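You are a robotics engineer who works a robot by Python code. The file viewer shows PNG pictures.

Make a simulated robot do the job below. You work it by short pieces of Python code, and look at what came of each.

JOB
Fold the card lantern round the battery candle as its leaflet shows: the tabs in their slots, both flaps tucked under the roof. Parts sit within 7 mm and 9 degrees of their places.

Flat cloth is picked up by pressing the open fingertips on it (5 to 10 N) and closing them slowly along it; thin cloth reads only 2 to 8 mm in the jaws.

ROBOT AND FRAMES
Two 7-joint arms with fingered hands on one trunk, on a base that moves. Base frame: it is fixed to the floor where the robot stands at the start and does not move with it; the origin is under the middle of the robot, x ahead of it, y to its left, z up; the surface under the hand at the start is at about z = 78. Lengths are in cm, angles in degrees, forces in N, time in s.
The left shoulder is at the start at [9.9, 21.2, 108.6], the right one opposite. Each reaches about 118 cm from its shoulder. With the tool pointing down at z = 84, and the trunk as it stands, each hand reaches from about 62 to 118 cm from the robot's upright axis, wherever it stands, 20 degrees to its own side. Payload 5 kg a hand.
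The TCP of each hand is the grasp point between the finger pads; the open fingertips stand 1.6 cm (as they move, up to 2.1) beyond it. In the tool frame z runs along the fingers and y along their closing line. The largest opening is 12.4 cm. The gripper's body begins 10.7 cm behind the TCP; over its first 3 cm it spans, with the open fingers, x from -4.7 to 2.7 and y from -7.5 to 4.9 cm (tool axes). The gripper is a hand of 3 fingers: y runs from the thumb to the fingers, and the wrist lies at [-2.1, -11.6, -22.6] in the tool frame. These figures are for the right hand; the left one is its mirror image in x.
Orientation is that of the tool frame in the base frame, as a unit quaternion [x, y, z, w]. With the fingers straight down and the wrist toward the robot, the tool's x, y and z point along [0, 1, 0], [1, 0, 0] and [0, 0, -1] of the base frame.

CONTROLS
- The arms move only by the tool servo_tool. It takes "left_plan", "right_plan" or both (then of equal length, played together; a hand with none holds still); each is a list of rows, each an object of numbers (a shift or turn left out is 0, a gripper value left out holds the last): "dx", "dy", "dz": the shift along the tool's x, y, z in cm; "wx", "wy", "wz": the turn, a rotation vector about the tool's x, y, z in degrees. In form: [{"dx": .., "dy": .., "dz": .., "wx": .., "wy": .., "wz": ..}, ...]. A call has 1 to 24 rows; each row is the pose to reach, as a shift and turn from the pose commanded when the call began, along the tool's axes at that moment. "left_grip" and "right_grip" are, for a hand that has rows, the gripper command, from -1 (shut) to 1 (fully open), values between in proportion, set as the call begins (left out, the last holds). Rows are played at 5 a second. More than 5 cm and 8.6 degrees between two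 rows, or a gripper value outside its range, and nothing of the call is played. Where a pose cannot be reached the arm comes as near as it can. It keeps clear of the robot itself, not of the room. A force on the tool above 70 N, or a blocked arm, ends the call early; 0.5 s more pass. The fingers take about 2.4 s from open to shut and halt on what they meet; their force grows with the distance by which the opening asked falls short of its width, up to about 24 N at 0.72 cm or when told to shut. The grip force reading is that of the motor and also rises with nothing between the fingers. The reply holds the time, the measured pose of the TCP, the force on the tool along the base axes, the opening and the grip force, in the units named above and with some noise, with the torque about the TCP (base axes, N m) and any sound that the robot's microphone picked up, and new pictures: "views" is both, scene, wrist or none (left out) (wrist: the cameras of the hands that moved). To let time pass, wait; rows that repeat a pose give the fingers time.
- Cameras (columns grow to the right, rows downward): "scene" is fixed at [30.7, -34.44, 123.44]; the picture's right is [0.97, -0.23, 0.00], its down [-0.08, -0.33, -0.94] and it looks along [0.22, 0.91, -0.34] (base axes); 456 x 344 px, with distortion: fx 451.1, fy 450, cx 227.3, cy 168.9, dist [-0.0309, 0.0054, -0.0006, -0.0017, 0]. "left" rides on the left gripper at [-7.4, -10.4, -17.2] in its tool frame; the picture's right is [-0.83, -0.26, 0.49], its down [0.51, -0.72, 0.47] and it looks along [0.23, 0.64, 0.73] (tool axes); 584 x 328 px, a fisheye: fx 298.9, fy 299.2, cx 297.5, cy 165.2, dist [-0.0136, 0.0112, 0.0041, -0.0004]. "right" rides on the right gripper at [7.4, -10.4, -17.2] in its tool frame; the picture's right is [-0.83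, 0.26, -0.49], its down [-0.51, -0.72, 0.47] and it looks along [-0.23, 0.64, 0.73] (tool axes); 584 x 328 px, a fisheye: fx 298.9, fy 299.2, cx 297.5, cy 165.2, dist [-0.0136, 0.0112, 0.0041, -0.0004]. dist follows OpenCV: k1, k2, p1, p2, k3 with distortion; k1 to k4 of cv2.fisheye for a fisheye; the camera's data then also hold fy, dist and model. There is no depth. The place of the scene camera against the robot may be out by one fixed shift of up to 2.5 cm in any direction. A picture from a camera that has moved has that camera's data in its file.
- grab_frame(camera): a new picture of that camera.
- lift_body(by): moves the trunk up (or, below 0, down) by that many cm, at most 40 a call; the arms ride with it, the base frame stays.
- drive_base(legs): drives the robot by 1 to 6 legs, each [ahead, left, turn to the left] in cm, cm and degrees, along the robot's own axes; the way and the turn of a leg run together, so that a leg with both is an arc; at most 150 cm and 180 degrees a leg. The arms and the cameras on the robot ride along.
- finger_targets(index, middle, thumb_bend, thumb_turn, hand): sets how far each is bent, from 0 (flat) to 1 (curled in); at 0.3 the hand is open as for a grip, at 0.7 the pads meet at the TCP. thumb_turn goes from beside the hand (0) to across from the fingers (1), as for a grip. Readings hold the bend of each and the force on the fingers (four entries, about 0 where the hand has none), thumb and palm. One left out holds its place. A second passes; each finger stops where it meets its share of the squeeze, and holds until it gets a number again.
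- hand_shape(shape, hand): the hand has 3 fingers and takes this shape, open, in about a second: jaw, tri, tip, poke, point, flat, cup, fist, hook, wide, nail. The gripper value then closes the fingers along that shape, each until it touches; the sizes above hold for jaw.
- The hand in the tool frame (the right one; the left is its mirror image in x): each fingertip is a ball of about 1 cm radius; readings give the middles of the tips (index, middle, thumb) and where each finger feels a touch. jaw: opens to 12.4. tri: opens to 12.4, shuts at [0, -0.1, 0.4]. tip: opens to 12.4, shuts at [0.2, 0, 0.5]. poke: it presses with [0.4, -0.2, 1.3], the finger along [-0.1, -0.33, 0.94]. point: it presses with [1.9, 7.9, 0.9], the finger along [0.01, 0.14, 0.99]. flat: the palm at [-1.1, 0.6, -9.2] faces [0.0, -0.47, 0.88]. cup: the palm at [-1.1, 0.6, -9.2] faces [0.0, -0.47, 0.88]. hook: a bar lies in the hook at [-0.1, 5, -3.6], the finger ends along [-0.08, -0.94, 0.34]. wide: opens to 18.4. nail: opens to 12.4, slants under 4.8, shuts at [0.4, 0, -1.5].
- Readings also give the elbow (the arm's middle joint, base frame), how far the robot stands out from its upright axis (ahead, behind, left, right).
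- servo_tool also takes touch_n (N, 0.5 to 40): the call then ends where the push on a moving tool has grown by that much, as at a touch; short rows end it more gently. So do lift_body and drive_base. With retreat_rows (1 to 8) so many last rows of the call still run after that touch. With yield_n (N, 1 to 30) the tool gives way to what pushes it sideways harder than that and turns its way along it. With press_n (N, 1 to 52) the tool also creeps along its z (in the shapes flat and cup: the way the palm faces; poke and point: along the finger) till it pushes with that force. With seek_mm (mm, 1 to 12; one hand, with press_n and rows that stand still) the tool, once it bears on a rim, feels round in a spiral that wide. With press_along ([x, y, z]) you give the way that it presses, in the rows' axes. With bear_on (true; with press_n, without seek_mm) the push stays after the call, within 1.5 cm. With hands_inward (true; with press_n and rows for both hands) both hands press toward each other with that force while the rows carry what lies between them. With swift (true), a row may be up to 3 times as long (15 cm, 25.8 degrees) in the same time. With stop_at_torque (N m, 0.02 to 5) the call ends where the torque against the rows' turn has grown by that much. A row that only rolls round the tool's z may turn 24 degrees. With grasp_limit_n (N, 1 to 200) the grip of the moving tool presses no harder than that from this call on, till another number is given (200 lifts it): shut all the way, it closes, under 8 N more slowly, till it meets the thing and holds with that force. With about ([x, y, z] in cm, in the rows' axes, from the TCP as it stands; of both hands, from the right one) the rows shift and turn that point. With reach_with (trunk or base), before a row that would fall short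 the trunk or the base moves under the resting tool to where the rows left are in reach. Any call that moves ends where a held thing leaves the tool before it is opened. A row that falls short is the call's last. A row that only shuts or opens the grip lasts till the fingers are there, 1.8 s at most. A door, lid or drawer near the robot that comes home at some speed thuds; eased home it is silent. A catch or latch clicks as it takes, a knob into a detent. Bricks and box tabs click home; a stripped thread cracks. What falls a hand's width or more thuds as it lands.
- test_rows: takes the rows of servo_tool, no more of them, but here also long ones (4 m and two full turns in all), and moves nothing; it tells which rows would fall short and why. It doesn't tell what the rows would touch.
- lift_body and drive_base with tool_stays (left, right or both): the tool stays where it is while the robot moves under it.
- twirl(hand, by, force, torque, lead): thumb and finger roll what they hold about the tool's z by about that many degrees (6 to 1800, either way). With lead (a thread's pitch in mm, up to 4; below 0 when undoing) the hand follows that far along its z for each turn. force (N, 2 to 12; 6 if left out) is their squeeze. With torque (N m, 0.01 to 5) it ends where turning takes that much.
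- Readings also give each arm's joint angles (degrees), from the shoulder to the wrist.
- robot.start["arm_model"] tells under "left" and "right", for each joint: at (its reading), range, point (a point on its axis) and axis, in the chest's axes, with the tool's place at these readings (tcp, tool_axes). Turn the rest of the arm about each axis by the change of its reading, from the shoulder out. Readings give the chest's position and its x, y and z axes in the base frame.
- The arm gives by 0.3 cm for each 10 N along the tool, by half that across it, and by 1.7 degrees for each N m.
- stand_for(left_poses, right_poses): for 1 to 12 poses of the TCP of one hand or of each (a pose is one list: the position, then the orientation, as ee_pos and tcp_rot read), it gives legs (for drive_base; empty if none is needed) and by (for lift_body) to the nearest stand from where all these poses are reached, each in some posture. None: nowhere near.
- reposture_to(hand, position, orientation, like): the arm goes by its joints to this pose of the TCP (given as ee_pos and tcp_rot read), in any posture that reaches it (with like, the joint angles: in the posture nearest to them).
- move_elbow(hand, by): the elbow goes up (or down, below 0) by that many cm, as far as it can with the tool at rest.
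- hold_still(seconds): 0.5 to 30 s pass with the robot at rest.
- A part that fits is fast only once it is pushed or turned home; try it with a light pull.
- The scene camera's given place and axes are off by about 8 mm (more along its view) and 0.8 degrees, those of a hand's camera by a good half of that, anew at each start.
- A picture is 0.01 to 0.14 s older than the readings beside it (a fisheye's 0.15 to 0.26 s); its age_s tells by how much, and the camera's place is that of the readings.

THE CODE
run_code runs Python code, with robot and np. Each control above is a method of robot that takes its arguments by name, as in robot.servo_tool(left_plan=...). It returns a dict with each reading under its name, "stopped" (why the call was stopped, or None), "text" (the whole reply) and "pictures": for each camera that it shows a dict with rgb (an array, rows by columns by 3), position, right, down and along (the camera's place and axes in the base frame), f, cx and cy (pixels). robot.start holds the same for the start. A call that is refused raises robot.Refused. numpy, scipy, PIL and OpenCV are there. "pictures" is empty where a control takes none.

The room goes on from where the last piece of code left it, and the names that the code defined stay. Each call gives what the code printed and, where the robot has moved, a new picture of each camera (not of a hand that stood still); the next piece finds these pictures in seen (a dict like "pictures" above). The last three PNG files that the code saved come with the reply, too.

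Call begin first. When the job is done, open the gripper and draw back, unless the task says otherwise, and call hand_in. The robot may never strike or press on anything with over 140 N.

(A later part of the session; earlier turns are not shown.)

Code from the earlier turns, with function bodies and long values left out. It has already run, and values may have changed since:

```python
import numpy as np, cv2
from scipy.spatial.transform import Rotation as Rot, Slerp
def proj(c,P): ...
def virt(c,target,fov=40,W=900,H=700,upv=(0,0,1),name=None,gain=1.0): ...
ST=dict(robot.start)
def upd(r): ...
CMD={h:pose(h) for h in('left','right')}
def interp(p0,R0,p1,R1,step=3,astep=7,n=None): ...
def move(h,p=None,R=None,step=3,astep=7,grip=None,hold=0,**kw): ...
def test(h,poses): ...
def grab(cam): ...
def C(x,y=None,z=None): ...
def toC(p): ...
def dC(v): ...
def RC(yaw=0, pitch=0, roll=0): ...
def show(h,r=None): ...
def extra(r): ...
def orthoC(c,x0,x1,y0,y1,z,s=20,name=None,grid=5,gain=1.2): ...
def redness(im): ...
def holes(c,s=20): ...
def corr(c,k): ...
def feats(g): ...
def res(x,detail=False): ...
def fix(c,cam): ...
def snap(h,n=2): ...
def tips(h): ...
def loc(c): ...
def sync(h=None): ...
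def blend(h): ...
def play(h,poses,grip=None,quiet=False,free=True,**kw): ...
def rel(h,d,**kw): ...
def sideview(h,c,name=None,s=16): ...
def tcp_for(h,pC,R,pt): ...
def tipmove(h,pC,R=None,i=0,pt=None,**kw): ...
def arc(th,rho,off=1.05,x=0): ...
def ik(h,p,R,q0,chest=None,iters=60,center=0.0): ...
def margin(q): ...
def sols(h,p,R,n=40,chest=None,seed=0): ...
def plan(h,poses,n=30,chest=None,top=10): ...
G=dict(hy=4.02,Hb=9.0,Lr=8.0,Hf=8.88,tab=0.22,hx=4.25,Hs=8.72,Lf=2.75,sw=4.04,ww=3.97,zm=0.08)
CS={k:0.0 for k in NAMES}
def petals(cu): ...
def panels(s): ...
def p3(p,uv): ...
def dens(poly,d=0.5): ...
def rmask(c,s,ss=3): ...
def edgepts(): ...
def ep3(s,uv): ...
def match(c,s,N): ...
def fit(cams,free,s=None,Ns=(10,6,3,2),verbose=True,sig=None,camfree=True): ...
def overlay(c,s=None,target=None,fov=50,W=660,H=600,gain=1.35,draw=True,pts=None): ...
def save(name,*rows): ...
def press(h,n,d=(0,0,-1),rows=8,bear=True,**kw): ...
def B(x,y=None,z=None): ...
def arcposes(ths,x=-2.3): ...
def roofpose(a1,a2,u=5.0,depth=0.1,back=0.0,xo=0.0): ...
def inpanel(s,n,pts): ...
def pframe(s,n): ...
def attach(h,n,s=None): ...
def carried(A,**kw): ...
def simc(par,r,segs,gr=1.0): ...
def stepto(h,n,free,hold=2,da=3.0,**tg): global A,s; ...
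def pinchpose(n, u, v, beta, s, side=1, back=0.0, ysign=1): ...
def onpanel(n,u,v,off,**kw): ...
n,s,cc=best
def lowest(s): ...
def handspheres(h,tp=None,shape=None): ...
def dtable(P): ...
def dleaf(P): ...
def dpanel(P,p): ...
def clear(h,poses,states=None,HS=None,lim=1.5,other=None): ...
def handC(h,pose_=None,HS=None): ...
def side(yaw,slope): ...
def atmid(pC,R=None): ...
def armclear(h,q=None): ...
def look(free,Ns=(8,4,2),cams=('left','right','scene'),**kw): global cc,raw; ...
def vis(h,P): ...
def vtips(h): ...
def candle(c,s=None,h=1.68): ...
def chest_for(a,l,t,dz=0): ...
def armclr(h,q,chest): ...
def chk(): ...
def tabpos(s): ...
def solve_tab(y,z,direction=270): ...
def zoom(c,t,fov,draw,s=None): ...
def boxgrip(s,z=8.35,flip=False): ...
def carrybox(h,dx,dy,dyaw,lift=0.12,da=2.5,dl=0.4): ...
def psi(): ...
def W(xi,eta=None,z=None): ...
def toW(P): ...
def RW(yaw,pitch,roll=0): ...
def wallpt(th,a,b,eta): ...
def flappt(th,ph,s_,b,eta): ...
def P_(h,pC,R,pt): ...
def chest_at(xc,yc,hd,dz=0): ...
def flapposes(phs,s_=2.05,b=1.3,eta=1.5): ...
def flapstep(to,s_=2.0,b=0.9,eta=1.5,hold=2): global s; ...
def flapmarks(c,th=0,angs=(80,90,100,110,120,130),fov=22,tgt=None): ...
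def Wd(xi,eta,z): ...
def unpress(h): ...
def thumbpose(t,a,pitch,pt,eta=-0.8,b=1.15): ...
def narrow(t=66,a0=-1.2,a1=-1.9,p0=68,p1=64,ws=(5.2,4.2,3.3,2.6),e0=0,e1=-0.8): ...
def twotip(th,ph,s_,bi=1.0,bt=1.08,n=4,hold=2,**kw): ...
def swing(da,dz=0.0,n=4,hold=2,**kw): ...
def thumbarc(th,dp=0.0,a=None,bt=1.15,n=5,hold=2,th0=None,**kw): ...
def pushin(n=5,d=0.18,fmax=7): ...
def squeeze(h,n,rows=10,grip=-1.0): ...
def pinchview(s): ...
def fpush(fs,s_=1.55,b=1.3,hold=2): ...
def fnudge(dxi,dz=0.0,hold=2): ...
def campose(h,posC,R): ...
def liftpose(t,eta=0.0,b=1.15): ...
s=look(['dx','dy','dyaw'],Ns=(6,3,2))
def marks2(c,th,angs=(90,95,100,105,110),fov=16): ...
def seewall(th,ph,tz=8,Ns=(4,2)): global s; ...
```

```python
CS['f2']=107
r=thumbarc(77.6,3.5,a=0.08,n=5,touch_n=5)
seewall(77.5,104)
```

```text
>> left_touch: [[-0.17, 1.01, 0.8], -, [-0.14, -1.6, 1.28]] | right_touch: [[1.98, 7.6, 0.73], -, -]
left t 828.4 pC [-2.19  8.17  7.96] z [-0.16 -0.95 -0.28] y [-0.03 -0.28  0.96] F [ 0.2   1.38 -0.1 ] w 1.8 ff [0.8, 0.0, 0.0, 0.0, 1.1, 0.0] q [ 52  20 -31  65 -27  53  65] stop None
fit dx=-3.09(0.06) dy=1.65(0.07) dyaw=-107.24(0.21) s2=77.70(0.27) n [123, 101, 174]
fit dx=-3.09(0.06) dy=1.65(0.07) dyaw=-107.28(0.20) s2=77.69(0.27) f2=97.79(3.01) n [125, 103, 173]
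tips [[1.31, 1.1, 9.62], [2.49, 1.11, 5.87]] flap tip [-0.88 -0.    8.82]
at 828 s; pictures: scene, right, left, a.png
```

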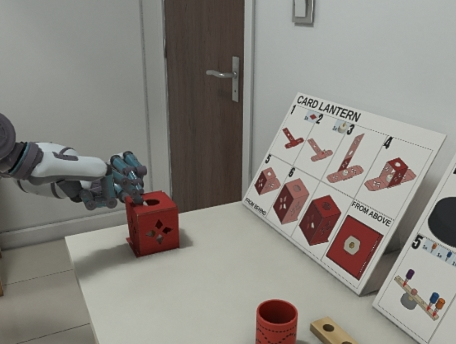

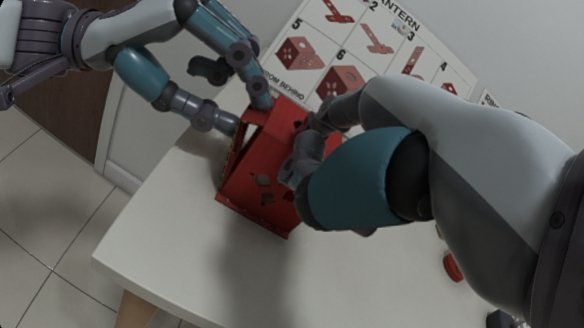

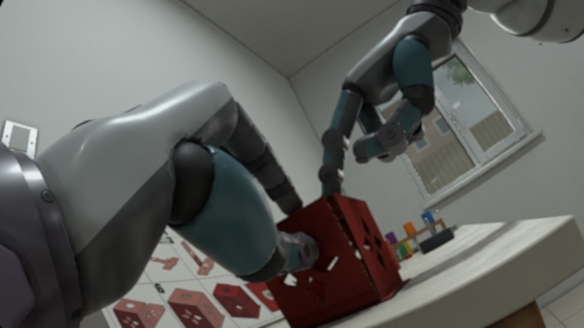

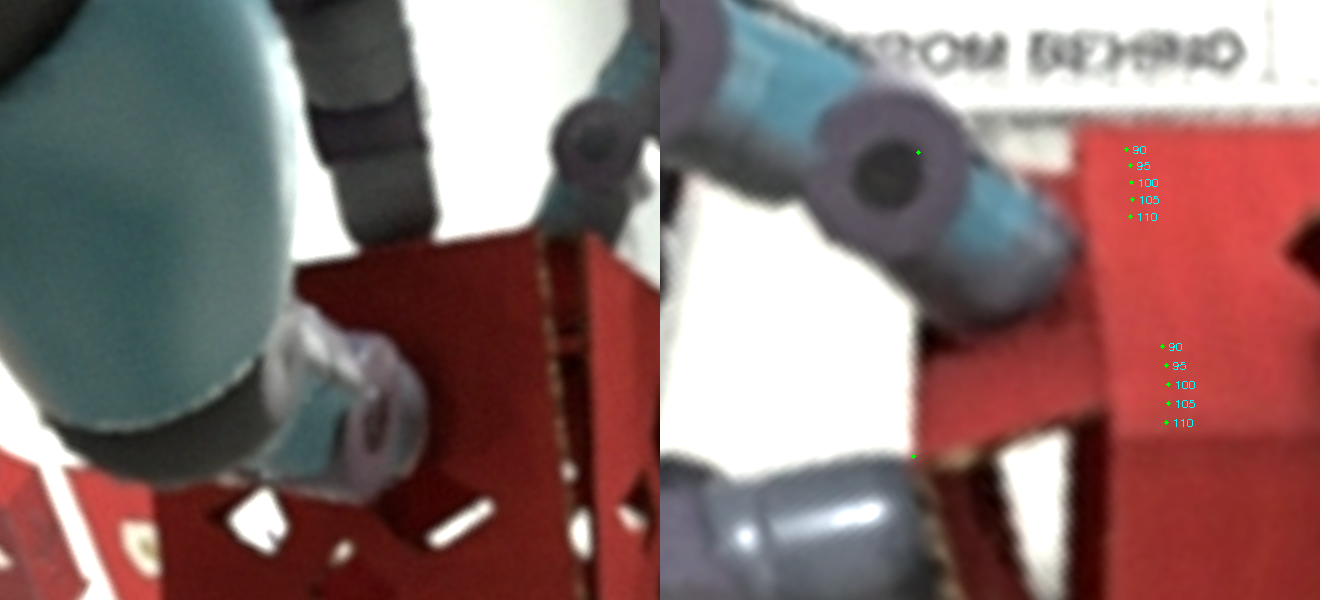

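```python
r=upd(robot.finger_targets(index=0.3,hand='left')); extra(r)
upd(robot.hold_still(seconds=2.5)); print(ST['left_fingertips'],ST['left_finger forces'])
s=look(['dx','dy','dyaw','s2'],Ns=(6,3,2),f2=97); CS.update(s)
T0=toW(vtips('left'))[2]; er=toW(vtips('right'))[0][1]; print(T0,er)
pt=np.array(ST['left_fingertips'][2]); p,R=CMD['left']; t0=toC(p+R.apply(pt))
T1=toW(wallpt(83,-1.2,1.25,2.3)); dt=W(T1)-W(T0); R1=RW(-174,76)
ps=[P_('left',t0+dt*t,R*Rot.from_rotvec((R.inv()*R1).as_rotvec()*t),pt) for t in np.arange(1,11)/10]
clear('left',ps,[dict(CS,s2=t) for t in np.linspace(78,83,10)],other=handC('right'),lim=3)
play('left',ps+[ps[-1]]*2,free=False,touch_n=5)
seewall(83,95)
```

```text
>> left_touch: [-, -, [-0.1, -1.64, 1.31]] | right_touch: [[1.85, 7.58, 0.61], -, -]
[[0.4, 6.66, 0.36], [1.34, -0.39, -5.67], [0.02, -1.99, 0.37]] [0.0, 0.1, 0.0, 0.0, 0.5, 0.0]
fit dx=-3.10(0.06) dy=1.65(0.07) dyaw=-107.28(0.19) s2=78.72(0.22) n [126, 125, 176]
[2.47 1.1  5.88] 2.740259371810309
near/thumb2 -0.1@0; nearflap/thumb2 0.5@9; roof/thumb2 1.6@9; front/thumb2 1.7@9; otherhand/index2 2.4@9; near/thumb1 2.6@1; near/middle2 2.9@0; near/middle1 2.9@0; nearflap/middle2 2.9@0; nearflap/middle1 2.9@0
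   >> right_touch: [[1.88, 7.49, 0.88], -, -]
left t 835.1 pC [-3.62  8.23  9.44] z [-0.19 -0.95 -0.24] y [-0.05 -0.24  0.97] F [ 0.68  0.19 -0.1 ] w 7.63 ff [0.1, 0.0, 0.0, 0.0, 0.2, 0.1] q [ 52  20 -31  66 -27  55  65] stop None
fit dx=-3.12(0.06) dy=1.65(0.08) dyaw=-107.21(0.20) s2=84.65(0.22) n [101, 109, 200]
fit dx=-3.11(0.06) dy=1.66(0.08) dyaw=-107.20(0.20) s2=84.73(0.22) f2=95.82(3.75) n [99, 111, 200]
tips [[-0.1, 2.86, 16.12], [2.13, 2.49, 7.32]] flap tip [-1.95  0.    8.74]
at 835 s; pictures: scene, left, a.png
```

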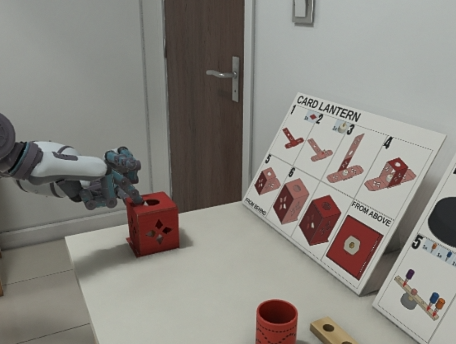

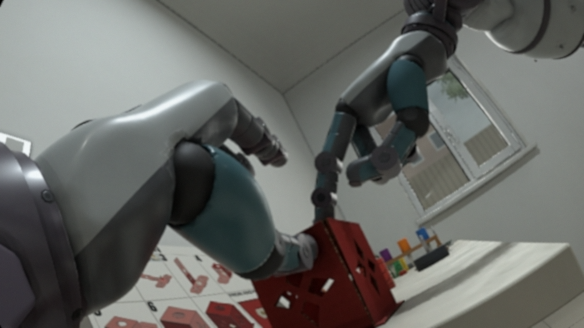

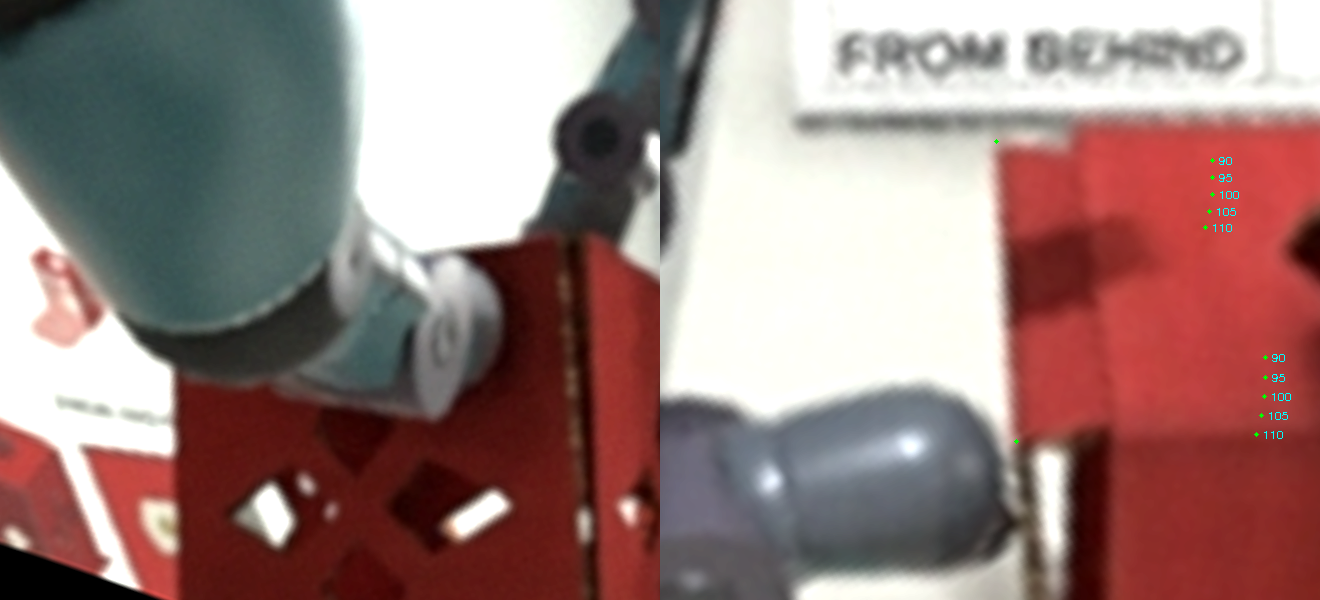

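```python
press('right',8,quiet=True)
pushin(6,d=0.17,fmax=4.5)
seewall(88,93)
```

```text
0 [1.9  2.35 7.51] thumb 0.2 FL [0.  0.7 0.2] FR [-2.8  0.2  8.1] []
1 [1.92 2.37 7.53] thumb 0.9 FL [0.1 1.2 0.3] FR [ 1.3 -1.2  7.1] []
2 [1.62 2.38 7.45] thumb 2.9 FL [0.7 2.8 0.5] FR [-0.2 -2.   8.6] []
3 [1.41 2.42 7.58] thumb 2.8 FL [1.3 3.5 0.1] FR [-0.2 -0.9  8.4] []
4 [1.34 2.31 7.48] thumb 3.0 FL [ 0.5  3.3 -0.4] FR [0.  0.7 7.9] []
5 [1.23 2.38 7.46] thumb 3.9 FL [0.5 3.4 0.3] FR [ 0.  -0.8  8.3] []
fit dx=-3.15(0.06) dy=1.61(0.07) dyaw=-107.20(0.23) s2=91.17(0.34) n [94, 101, 173]
fit dx=-3.15(0.06) dy=1.63(0.07) dyaw=-107.17(0.23) s2=91.38(0.32) f2=93.00(40.00) n [98, 112, 172]
tips [[-1.03, 2.85, 15.75], [1.35, 2.22, 7.45]] flap tip [-2.95  0.    8.59]
at 843 s; pictures: scene, left, a.png
```

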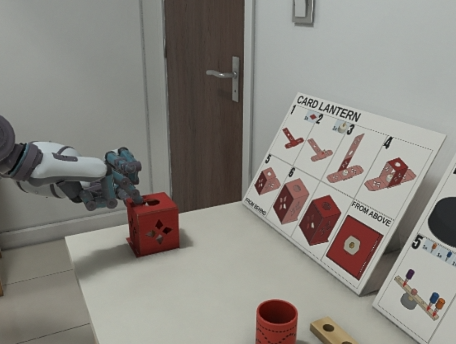

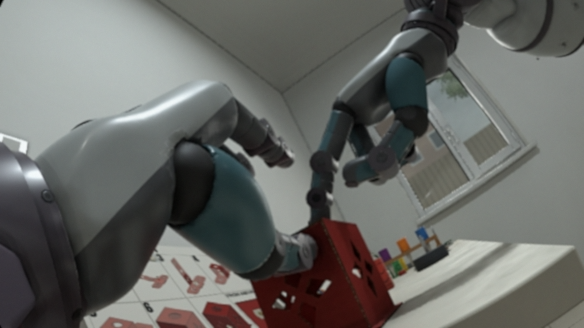

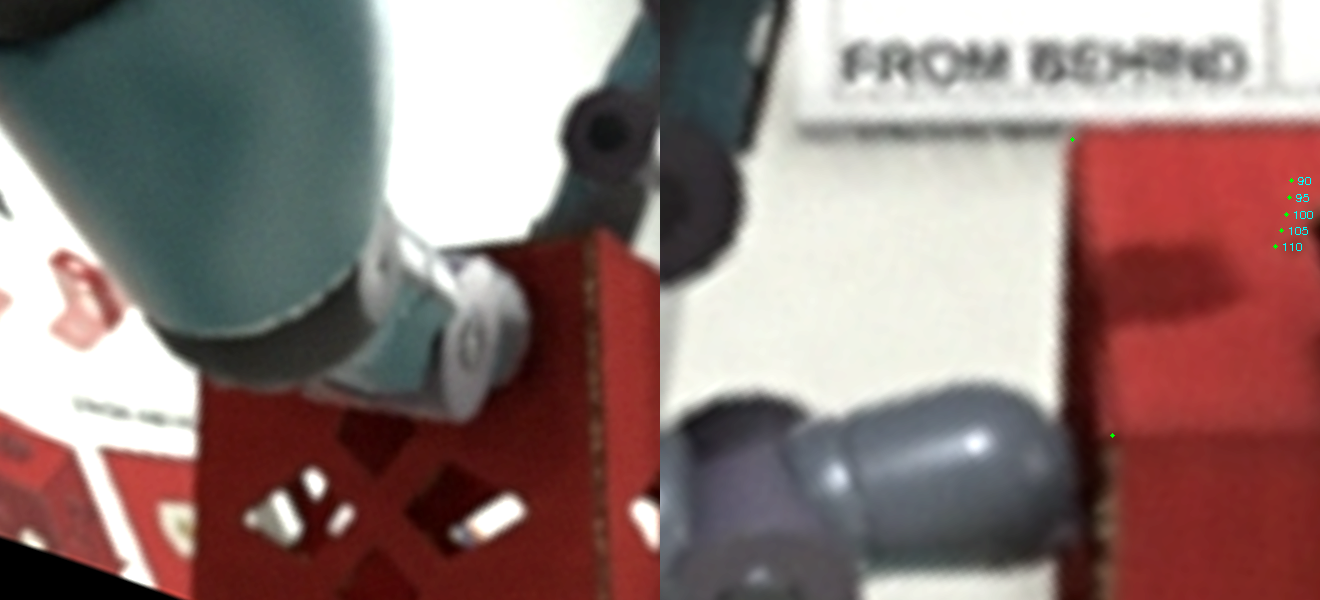

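```python
pushin(3,d=-0.25)
unpress('right'); rel('right',[0,0,3],step=0.8,hold=1,quiet=True)
rel('left',W(5,0,0.5)-W(0,0,0),step=1,hold=1,quiet=True)
upd(robot.hold_still(seconds=4))
s=look(['dx','dy','dyaw','s1','s2','a1','a2','a3'],Ns=(6,3,2),f2=91); CS.update(s)
save('a.png',[overlay(cc[0],s,target=W(-2,0,5),fov=32,gain=1.6),overlay(cc[1],s,target=W(-3,0,6),fov=30,draw=False)],[overlay(cc[2],s,target=W(-4,0,5),fov=12,draw=False),overlay(cc[0],s,target=W(-2,0,5),fov=32,draw=False,gain=1.9)])
```

```text
0 [1.51 2.48 7.4 ] thumb 0.0 FL [-0.2  0.3 -1.1] FR [-0.1  1.   7.7] []
1 [1.48 2.46 7.47] thumb 0.1 FL [-0.6  0.2 -0.1] FR [1.2 0.  8.2] []
2 [1.83 2.4  7.49] thumb 0.0 FL [0.  0.2 0.4] FR [0.6 0.2 8.4] []
fit dx=-3.12(0.07) dy=1.70(0.08) dyaw=-107.05(0.23) s1=91.31(0.52) s2=91.10(0.31) a1=90.29(0.20) a2=90.73(0.36) a3=89.04(0.48) n [133, 122, 188]
at 857 s; pictures: scene, right, left, a.png
```

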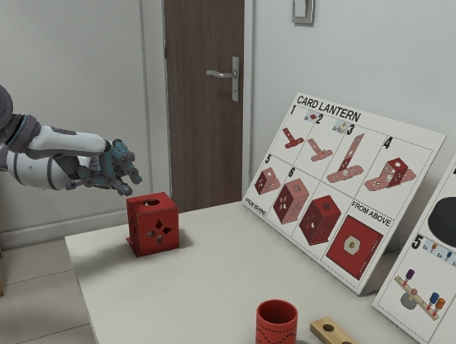

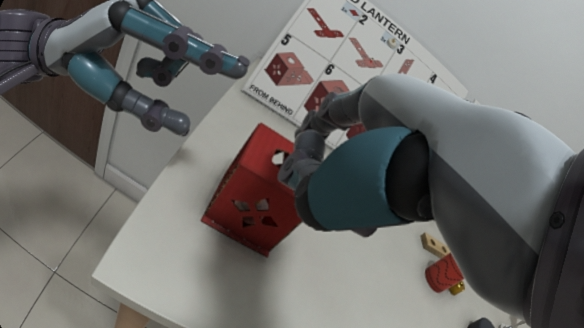

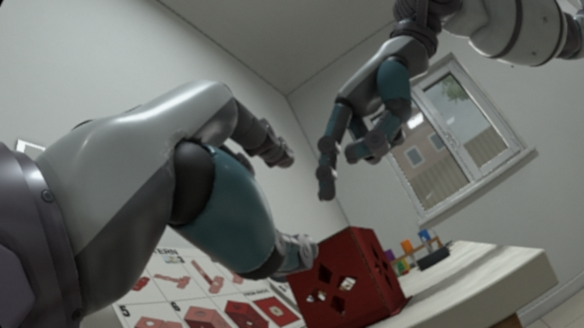

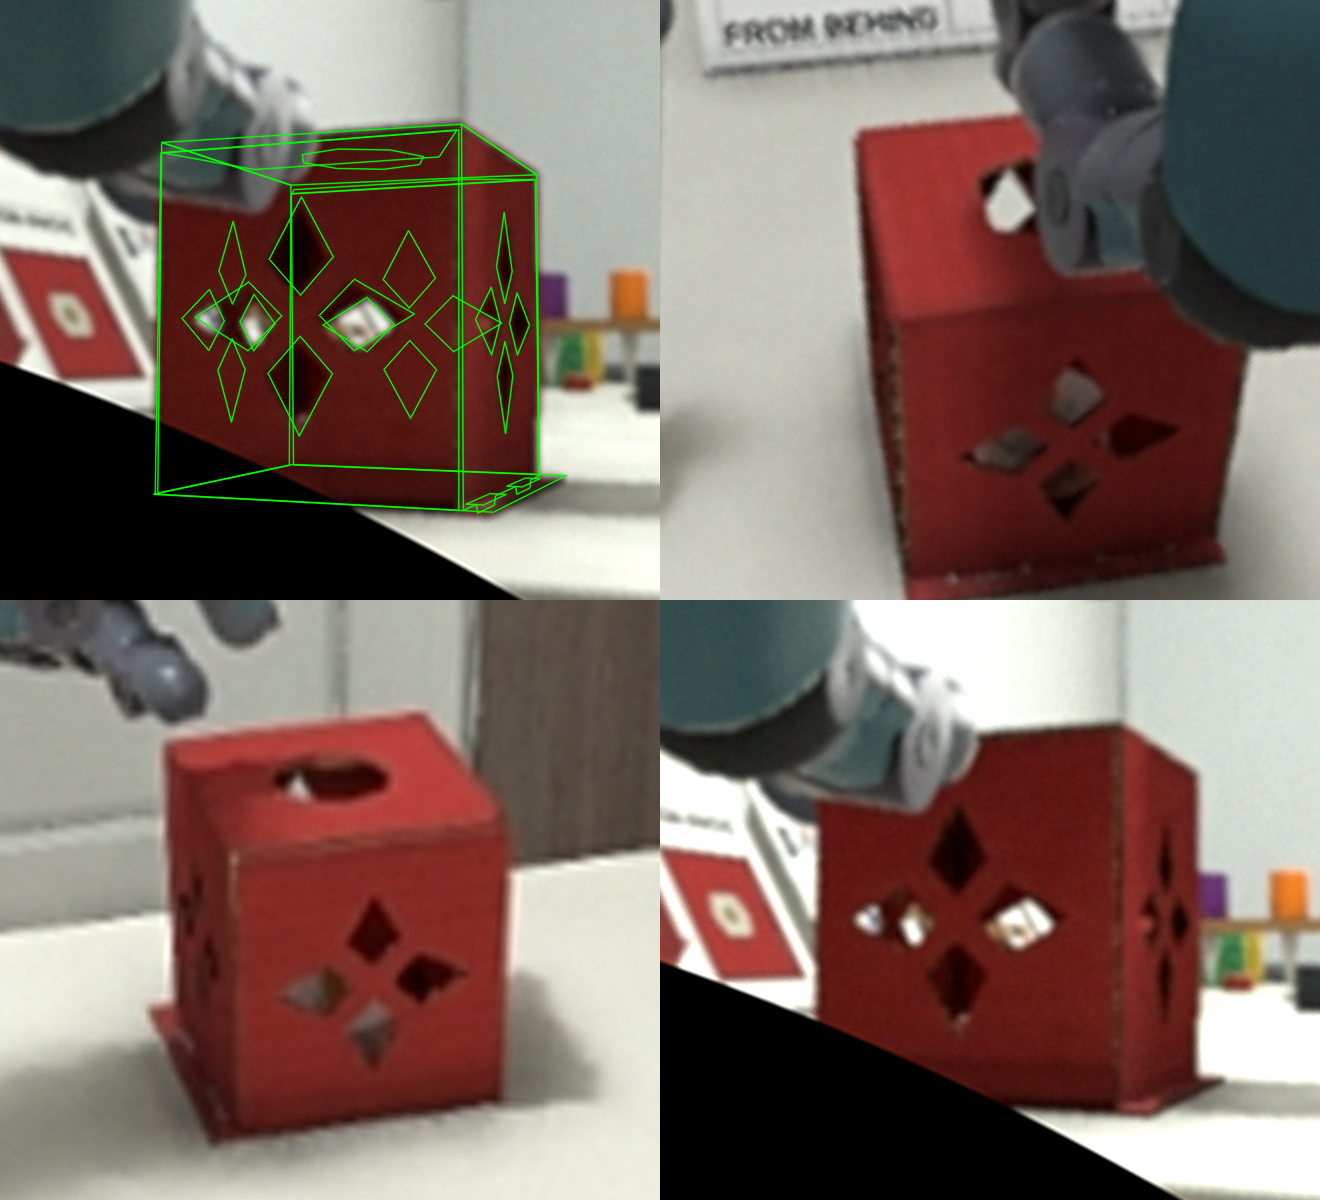

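```python
rel('left',W(12,6,12)-W(0,0,0),step=3,hold=0,quiet=True)
rel('right',[0,0,8],step=2,hold=0,quiet=True)
upd(robot.hand_shape(shape='jaw',hand='right')); upd(robot.hold_still(seconds=2)); print(ST['right_fingertips'])
pg,Rg=boxgrip(CS,z=8.5,flip=True); pu=pg+[0,0,6.5]
ps=interp(*CMD['right'],pu,Rg,2.5,7)
tg=[boxgrip(dict(dx=-3.1*(1-t),dy=1.7*(1-t),dyaw=-107*(1-t)),z=8.5,flip=True) for t in np.linspace(0,1,9)]
clear('right',ps+tg[:1],other=handC('left'),lim=4); print(test('right',[(pu,Rg)]+tg+[(tg[-1][0]+[0,0,8],tg[-1][1])])['text'][:300])
q=ST['right_joint angles']
for p,R in [(pu,Rg)]+tg:
    q,e,pts=ik('right',p,R,q); print(np.round(q).astype(int),round(e,2),armclear('right',q))
```

```text
[[0.93, 7.06, 0.42], [-1.64, 7.19, 0.52], [0.07, -7.27, 0.22]]
back/index2 2.0@5; roof/thumb2 2.1@5; front/thumb2 2.1@5; roof/index2 2.1@5; back/middle2 2.1@5; nearflap/index2 2.1@5; farflap/middle2 2.2@5; roof/middle2 2.3@5; nearflap/thumb2 2.4@5; farflap/thumb2 2.5@5; roof/index1 2.6@5; back/index1 2.6@5; front/thumb1 2.8@5; roof/thumb1 2.8@5
every row is in reach
right fingertips at the last pose, as now bent (base frame): [[36.1, 53.6, 94.0], [38.2, 55.0, 93.9], [43.8, 41.7, 94.1]]
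every row is in reach
right fingertips at the last pose, as now bent (base frame): [[36.1, 53.6, 94.0], [38.2, 55.0, 93.9], [43.8, 41.7, 94.1]]
[ 74  23 -44  90  35 -79  24] 0.0 {'table': 23.4, 'leaf': 45.0, 'cup': 34.6, 'scenecam': 62.2, 'elbow': array([-56.,  -1.,  23.])}
[ 70  22 -45  88  32 -73  24] 0.0 {'table': 19.0, 'leaf': 41.8, 'cup': 33.2, 'scenecam': 64.3, 'elbow': array([-58.,   0.,  20.])}
[ 72  24 -46  84  43 -69   9] 0.01 {'table': 19.3, 'leaf': 40.7, 'cup': 31.2, 'scenecam': 62.2, 'elbow': array([-58.,  -1.,  22.])}
[ 74  24 -47  80  55 -67  -8] 0.0 {'table': 19.3, 'leaf': 39.1, 'cup': 29.1, 'scenecam': 60.4, 'elbow': array([-57.,  -1.,  23.])}
[ 77  23 -48  74  66 -68 -26] 0.0 {'table': 19.4, 'leaf': 37.1, 'cup': 27.1, 'scenecam': 59.2, 'elbow': array([-55.,  -2.,  25.])}
[ 80  21 -48  66  74 -72 -44] 0.0 {'table': 19.5, 'leaf': 34.7, 'cup': 25.3, 'scenecam': 58.7, 'elbow': array([-53.,  -1.,  26.])}
[ 83  18 -49  58  81 -78 -60] 0.0 {'table': 19.9, 'leaf': 32.1, 'cup': 23.9, 'scenecam': 58.7, 'elbow': array([-50.,  -0.,  28.])}
[ 87  14 -50  48  85 -85 -76] 0.0 {'table': 20.9, 'leaf': 29.3, 'cup': 23.2, 'scenecam': 59.5, 'elbow': array([-47.,   1.,  30.])}
[ 91   9 -52  34  86 -92 -93] 0.0 {'table': 22.2, 'leaf': 26.6, 'cup': 23.4, 'scenecam': 61.3, 'elbow': array([-42.,   4.,  34.])}
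[  98    0  -54   13   86  -98 -114] 0.36 {'table': 24.4, 'leaf': 24.4, 'cup': 24.4, 'scenecam': 64.6, 'elbow': array([-37.,   9.,  39.])}
at 862 s; pictures: scene, right, left
```

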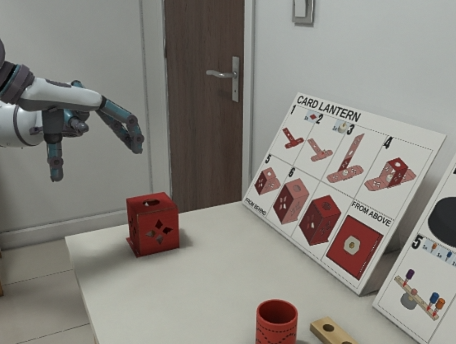

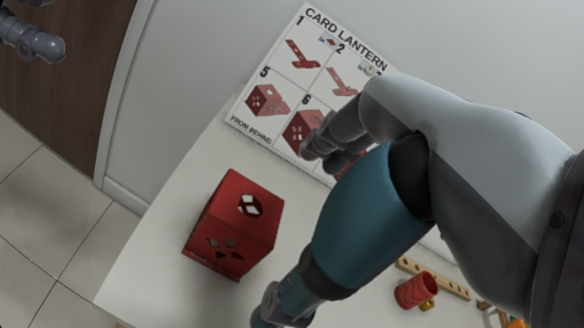

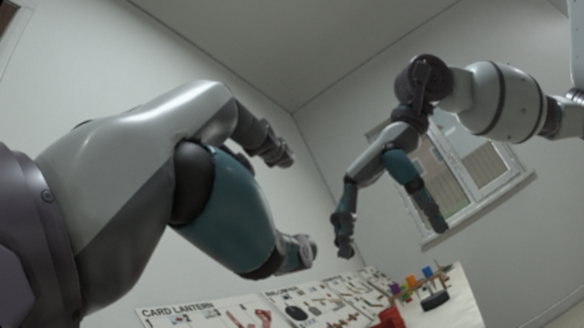

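```python
play('right',ps+[ps[-1]],grip=0.85)
s=look(['dx','dy','dyaw'],Ns=(6,3,2)); CS.update(s)
pg,Rg=boxgrip(CS,z=8.55,flip=True)
move('right',pg,Rg,step=1.2,hold=2,touch_n=4)
s=look(['dx','dy','dyaw'],Ns=(6,3,2)); CS.update(s); print(toW(vtips('right')).round(2))
save('a.png',[overlay(cc[1],s,target=W(-4,0,7),fov=45,pts=vtips('right')),overlay(cc[2],s,target=W(-4,0,6),fov=18,pts=vtips('right'))])
```

```text
right t 864.2 pC [-3.09  1.75 14.88] z [ 0.  0. -1.] y [ 0.96 -0.29 -0.  ] F [-0.5   0.74 -0.7 ] w 11.61 ff [0.0, 0.1, 0.0, 0.0, 0.0, 0.0] q [ 73  22 -43  90  34 -79  24] stop None
fit dx=-3.17(0.07) dy=1.64(0.09) dyaw=-107.15(0.25) n [0, 114, 195]
right t 867.3 pC [-3.17  1.45  8.42] z [ 0.  0. -1.] y [ 0.96 -0.29  0.  ] F [ 0.01  0.22 -0.3 ] w 11.63 ff [0.0, 0.0, 0.0, 0.0, 0.1, 0.0] q [ 70  22 -45  87  32 -73  23] stop None
fit dx=-3.15(0.07) dy=1.66(0.09) dyaw=-106.91(0.26) n [2, 98, 187]
[[-3.64 -6.1   7.84]
 [-6.07 -6.7   8.08]
 [-4.34  6.85  8.08]]
at 867 s; pictures: scene, right, a.png
```

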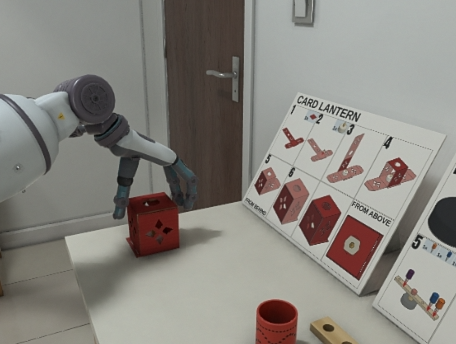

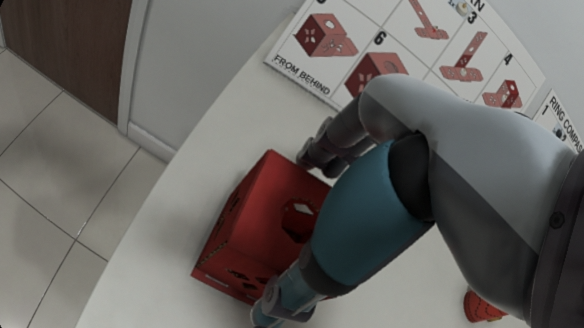

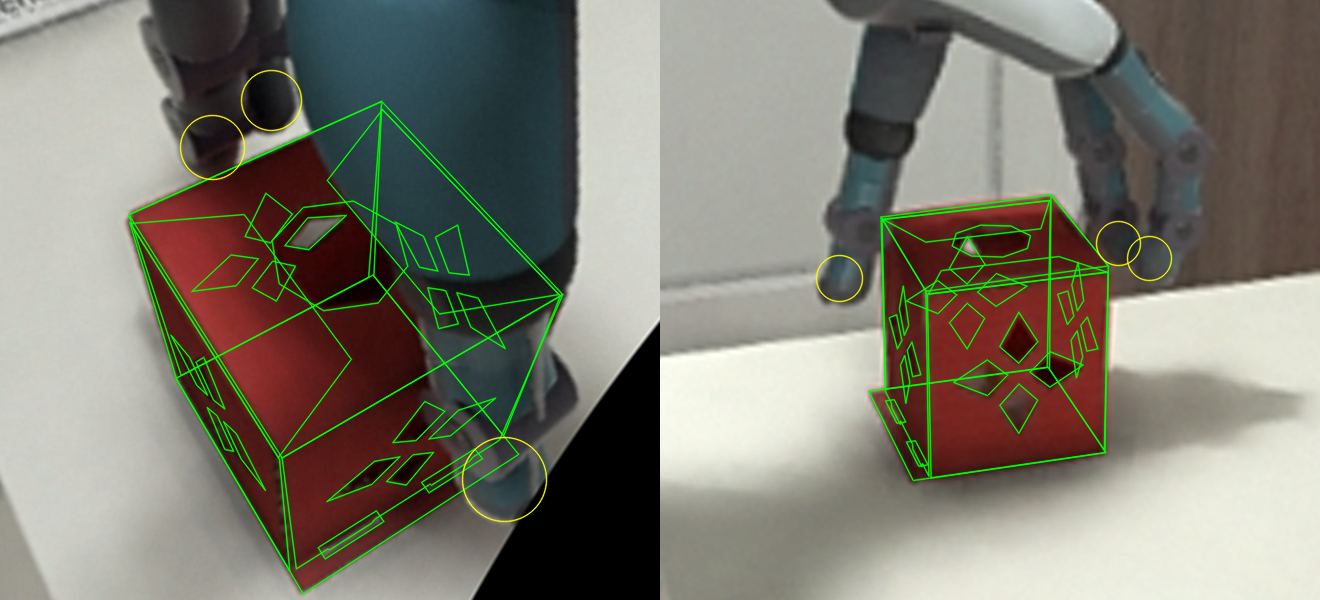

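```python
rel('right',W(0.15,-0.15,0.05)-W(0,0,0),hold=0,quiet=True)
squeeze('right',5,rows=14)
s=look(['dx','dy','dyaw','dz','rx','ry'],Ns=(6,3,2),cams=('left','right','scene')); CS.update({k:s[k] for k in('dx','dy','dyaw')})
carrybox('right',-1.2,0.2,-5,lift=0.15)
s=look(['dx','dy','dyaw','dz','rx','ry'],Ns=(10,6,3,2)); print(armclear('right'))
save('a.png',[overlay(cc[1],s,target=W(-4,0,7),fov=45,pts=vtips('right')),overlay(cc[2],s,target=W(-4,0,6),fov=18,pts=vtips('right'))])
```

```text
5 w 8.71 ff [0.0, 3.6, 0.1, 0.0, 3.5, 0.0] F [-0.3 -0.2  0. ] [None, [-1.52, 4.04, 0.54], [-0.03, -4.14, 0.32]] []
fit dx=-2.83(0.09) dy=1.56(0.12) dyaw=-108.32(0.28) dz=0.06(0.08) rx=-0.53(0.41) ry=-0.28(0.34) n [1, 100, 178]
   >> right_touch: [-, [-1.67, 4.13, 0.43], [-0.11, -4.1, 0.29]]
   >> right_touch: [-, [-1.67, 4.14, 0.48], [-0.07, -4.14, 0.42]]
   >> right_touch: [-, [-1.6, 4.09, 0.48], [-0.04, -4.08, 0.38]]
right t 885.0 pC [-1.33 -0.31  8.5 ] z [ 0.  0. -1.] y [0.06 1.   0.  ] F [ 0.57 -0.2   0.8 ] w 8.69 ff [0.0, 4.0, 0.1, 0.1, 4.0, 0.0] q [  93    5  -50   27   83  -98 -105] stop None
fit dx=-1.20(0.08) dy=-0.18(0.10) dyaw=-5.26(0.30) dz=0.05(0.08) rx=-0.81(0.54) ry=-1.09(0.29) n [0, 105, 169]
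{'table': 22.7, 'leaf': 25.6, 'cup': 23.4, 'scenecam': 62.4, 'elbow': array([-40.,   6.,  35.])}
at 885 s; pictures: scene, right, a.png
```

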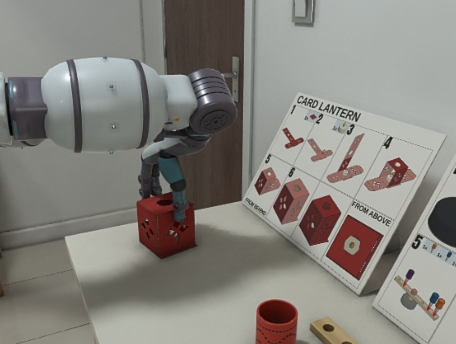

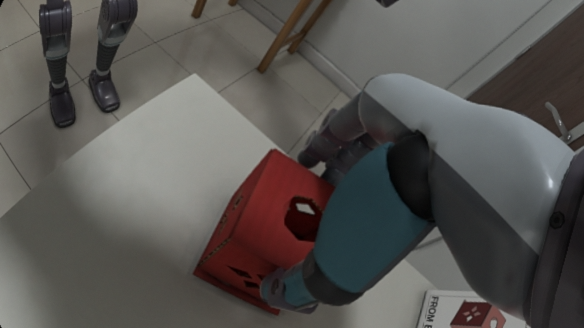

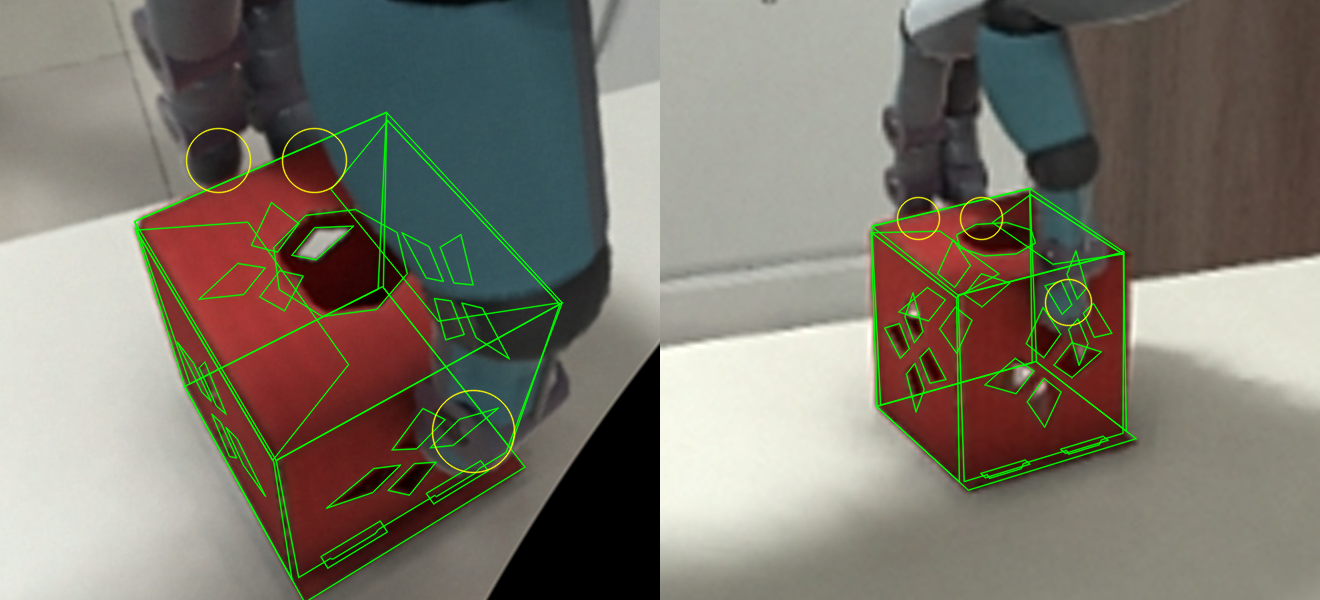

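```python
CS.update({k:s[k] for k in('dx','dy','dyaw')})
rel('right',[0,0,-0.08],hold=1,quiet=True)
play('right',[CMD['right']]*8,grip=1.0,free=False,quiet=True); print(ST['right_fingertips'],ST['right_finger forces'])
ps=interp(*CMD['right'],CMD['right'][0]+[0,0,5.5],CMD['right'][1],1.1,7); play('right',ps,quiet=True)
ps=interp(*CMD['right'],C(-6,-3,19),RC(60),2,6); play('right',ps+[ps[-1]])
s=look(['dx','dy','dyaw','s1','s2','a1','a2','a3'],Ns=(6,3,2)); CS.update(s)
# camera over the hole
SIDE=1
for yw in (-20,0,-40,20):
    Rt=RC(yw,-10); pt_=campose('right',[CS['dx'],CS['dy'],32],Rt); ps=interp(*CMD['right'],C(-3,-6,20),RC((60+yw)/2,-4),2.5,7); ps+=interp(*ps[-1],*pt_,2.5,7)
    print(yw,toC(pt_[0]).round(1),test('right',ps[::2]+[pt_])['text'][:60]); clear('right',ps,other=handC('left'),lim=7)
save('a.png',[overlay(cc[1],s,target=W(-4,0,4),fov=35,draw=False),overlay(cc[2],s,target=W(-4,0,4),fov=13,draw=False)])
```

```text
[[0.78, 6.96, 0.36], [-1.53, 7.05, 0.49], [0.0, -7.27, 0.25]] [0.0, 0.0, 0.0, 0.1, 0.0, 0.1]
right t 891.9 pC [-5.99 -3.05 18.97] z [ 0.  0. -1.] y [0.5  0.87 0.  ] F [ 0.15 -0.54  0.5 ] w 12.08 ff [0.0, 0.0, 0.1, 0.0, 0.0, 0.0] q [ 87  22 -43  62  85 -92 -66] stop None
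fit dx=-1.19(0.08) dy=-0.00(0.10) dyaw=-5.54(0.32) s1=90.08(0.27) s2=89.92(0.41) a1=90.57(0.26) a2=89.83(0.69) a3=89.81(0.94) n [0, 132, 196]
every row is in reach
right fingertips at the last pose, as now bent (base frame): [[54.2, 43.1, 89.5], [54.6, 40.8, 89.4], [40.4, 40.1, 92.2]]
-20 [ 3.1 -9.4 13.3] every row is in reach
right fingertips at the last pose, as 
front/thumb2 4.9@11; roof/thumb2 4.9@11; nearflap/thumb2 5.3@11; near/thumb2 5.7@11; farflap/thumb2 6.2@11
every row is in reach
right fingertips at the last pose, as now bent (base frame): [[54.7, 48.5, 89.5], [56.0, 46.5, 89.4], [42.9, 41.0, 92.2]]
0 [ 6.1 -7.4 13.3] every row is in reach
right fingertips at the last pose, as 
front/thumb2 5.0@9; roof/thumb2 5.0@9; farflap/thumb2 5.6@9; nearflap/thumb2 5.7@9; far/thumb2 6.2@9
every row is in reach
right fingertips at the last pose, as now bent (base frame): [[51.8, 38.3, 89.5], [51.4, 35.9, 89.4], [37.9, 40.2, 92.2]]
-40 [ -0.4 -10.3  13.3] every row is in reach
right fingertips at the last pose, as 
front/thumb2 4.5@15; roof/thumb2 4.5@15; near/thumb2 4.7@15; nearflap/thumb2 4.8@15
every row is in reach
right fingertips at the last pose, as now bent (base frame): [[53.4, 53.8, 89.5], [55.3, 52.2, 89.4], [44.8, 42.6, 92.2]]
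20 [ 8.2 -4.5 13.3] every row is in reach
right fingertips at the last pose, as 
front/thumb2 4.7@8; roof/thumb2 4.7@8; far/thumb2 5.0@8; farflap/thumb2 5.0@8; nearflap/thumb2 6.6@8
at 892 s; pictures: scene, right, a.png
```

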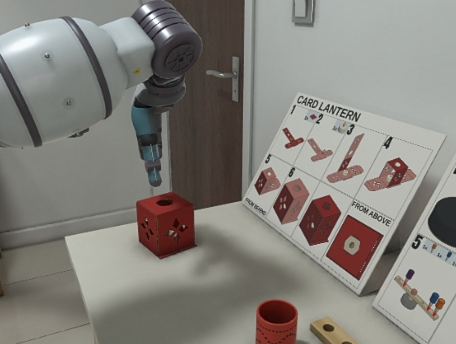

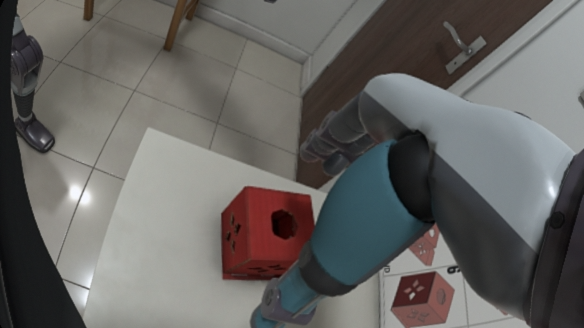

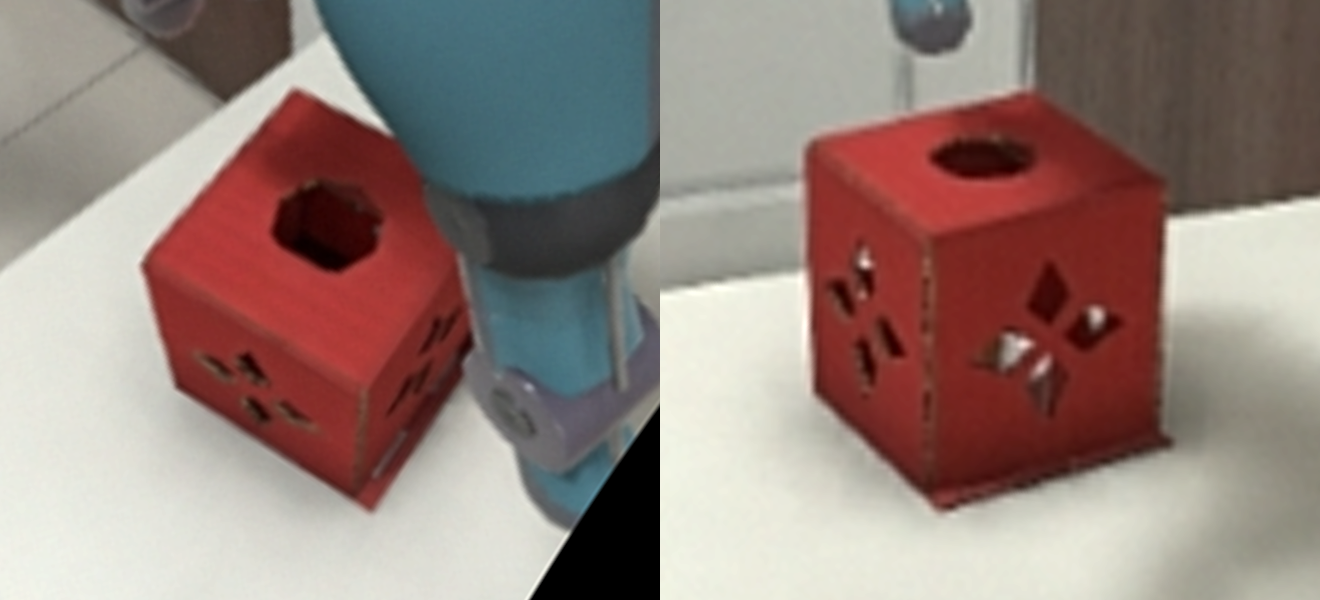

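```python
Rt=RC(-20,-10); pt_=campose('right',[CS['dx'],CS['dy'],32],Rt); ps=interp(*CMD['right'],C(-3,-6,20),RC(20,-4),2.5,7); ps+=interp(*ps[-1],*pt_,2.5,7)
psT=ps
play('right',ps+[ps[-1]]*2)
s=look(['dx','dy','dyaw','s1','s2'],Ns=(6,3,2)); CS.update(s); print(toB(toC(cc[1]['position'])) if 'toB' in globals() else toW(toC(cc[1]['position'])))
save('a.png',[overlay(cc[1],s,target=W(-4.25,0,6),fov=35,gain=1.8),cv2.resize(candle(cc[1],s),(660,600))],[overlay(cc[1],s,target=W(-4.25,0,6),fov=35,gain=1.8,draw=False),overlay(cc[2],s,target=W(-4,0,4),fov=13,draw=True)])
```

```text
right t 895.0 pC [ 3.15 -9.59 12.99] z [-0.16  0.06 -0.99] y [ 0.92 -0.34 -0.17] F [0.29 0.52 0.6 ] w 12.08 ff [0.0, 0.0, 0.0, 0.0, 0.0, 0.1] q [ 88  16 -50  56  46 -74  13] stop None
fit dx=-1.25(0.07) dy=-0.16(0.08) dyaw=-5.22(0.23) s1=91.03(0.13) s2=89.88(0.19) n [0, 122, 172]
[-4.34 -0.3  31.57]
at 895 s; pictures: scene, right, a.png
```

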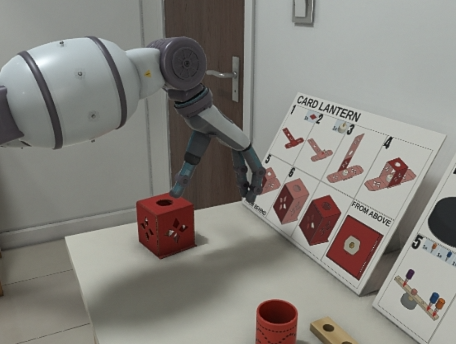

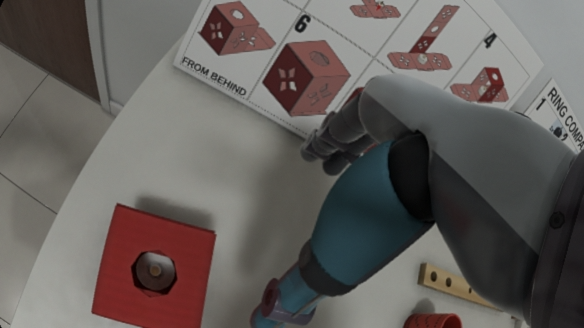

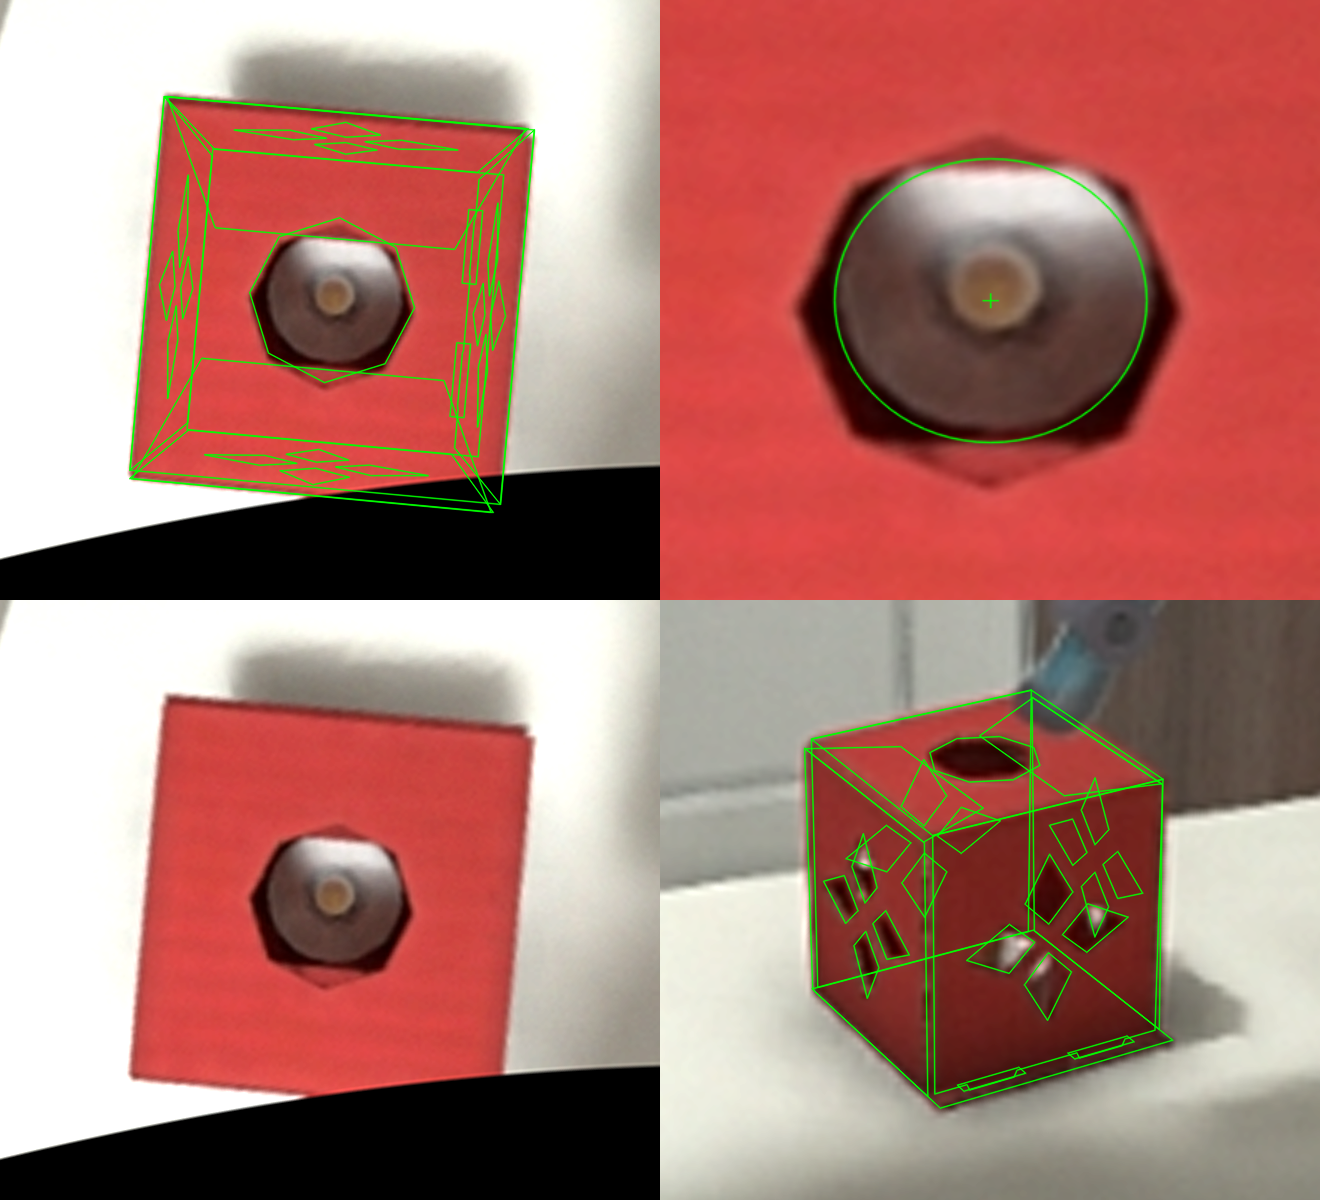

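```python
Rt=RC(CS['dyaw'],35); po=campose('right',B(-15,0,23.5),Rt)
pm=(CMD['right'][0]+[0,0,6],CMD['right'][1])
ps=interp(*CMD['right'],*pm,2.5,7)+interp(*pm,*po,2.5,7)
clear('right',ps,other=handC('left'),lim=7); t_=test('right',ps[::2]+[po])['text'][:60]
q=ST['right_joint angles']
for p,R in ps[::2]+[po]: q,e,pts=ik('right',p,R,q)
print(toC(po[0]),np.round(q),e,armclear('right',q))
```

```text
front/thumb2 2.7@9; roof/thumb2 2.7@9; nearflap/thumb2 3.0@9; near/thumb2 3.3@9; front/thumb1 3.9@9; roof/thumb1 3.9@9; near/thumb1 4.1@9; nearflap/thumb1 4.2@9; farflap/thumb2 4.6@9; far/thumb2 6.5@9; farflap/thumb1 6.7@9
every row is in reach
right fingertips at the last pose, as now bent (base frame): [[50.5, 45.0, 97.0], [51.6, 42.9, 96.9], [40.0, 39.5, 89.0]]
[ 1.45 -7.84 15.38] [ 67.  32. -43.  84.  45. -29.   5.] 0.006415239679445058 {'table': 18.8, 'leaf': 42.4, 'cup': 25.3, 'scenecam': 56.7, 'elbow': array([-65.,  -3.,  21.])}
at 895 s; pictures: scene
```

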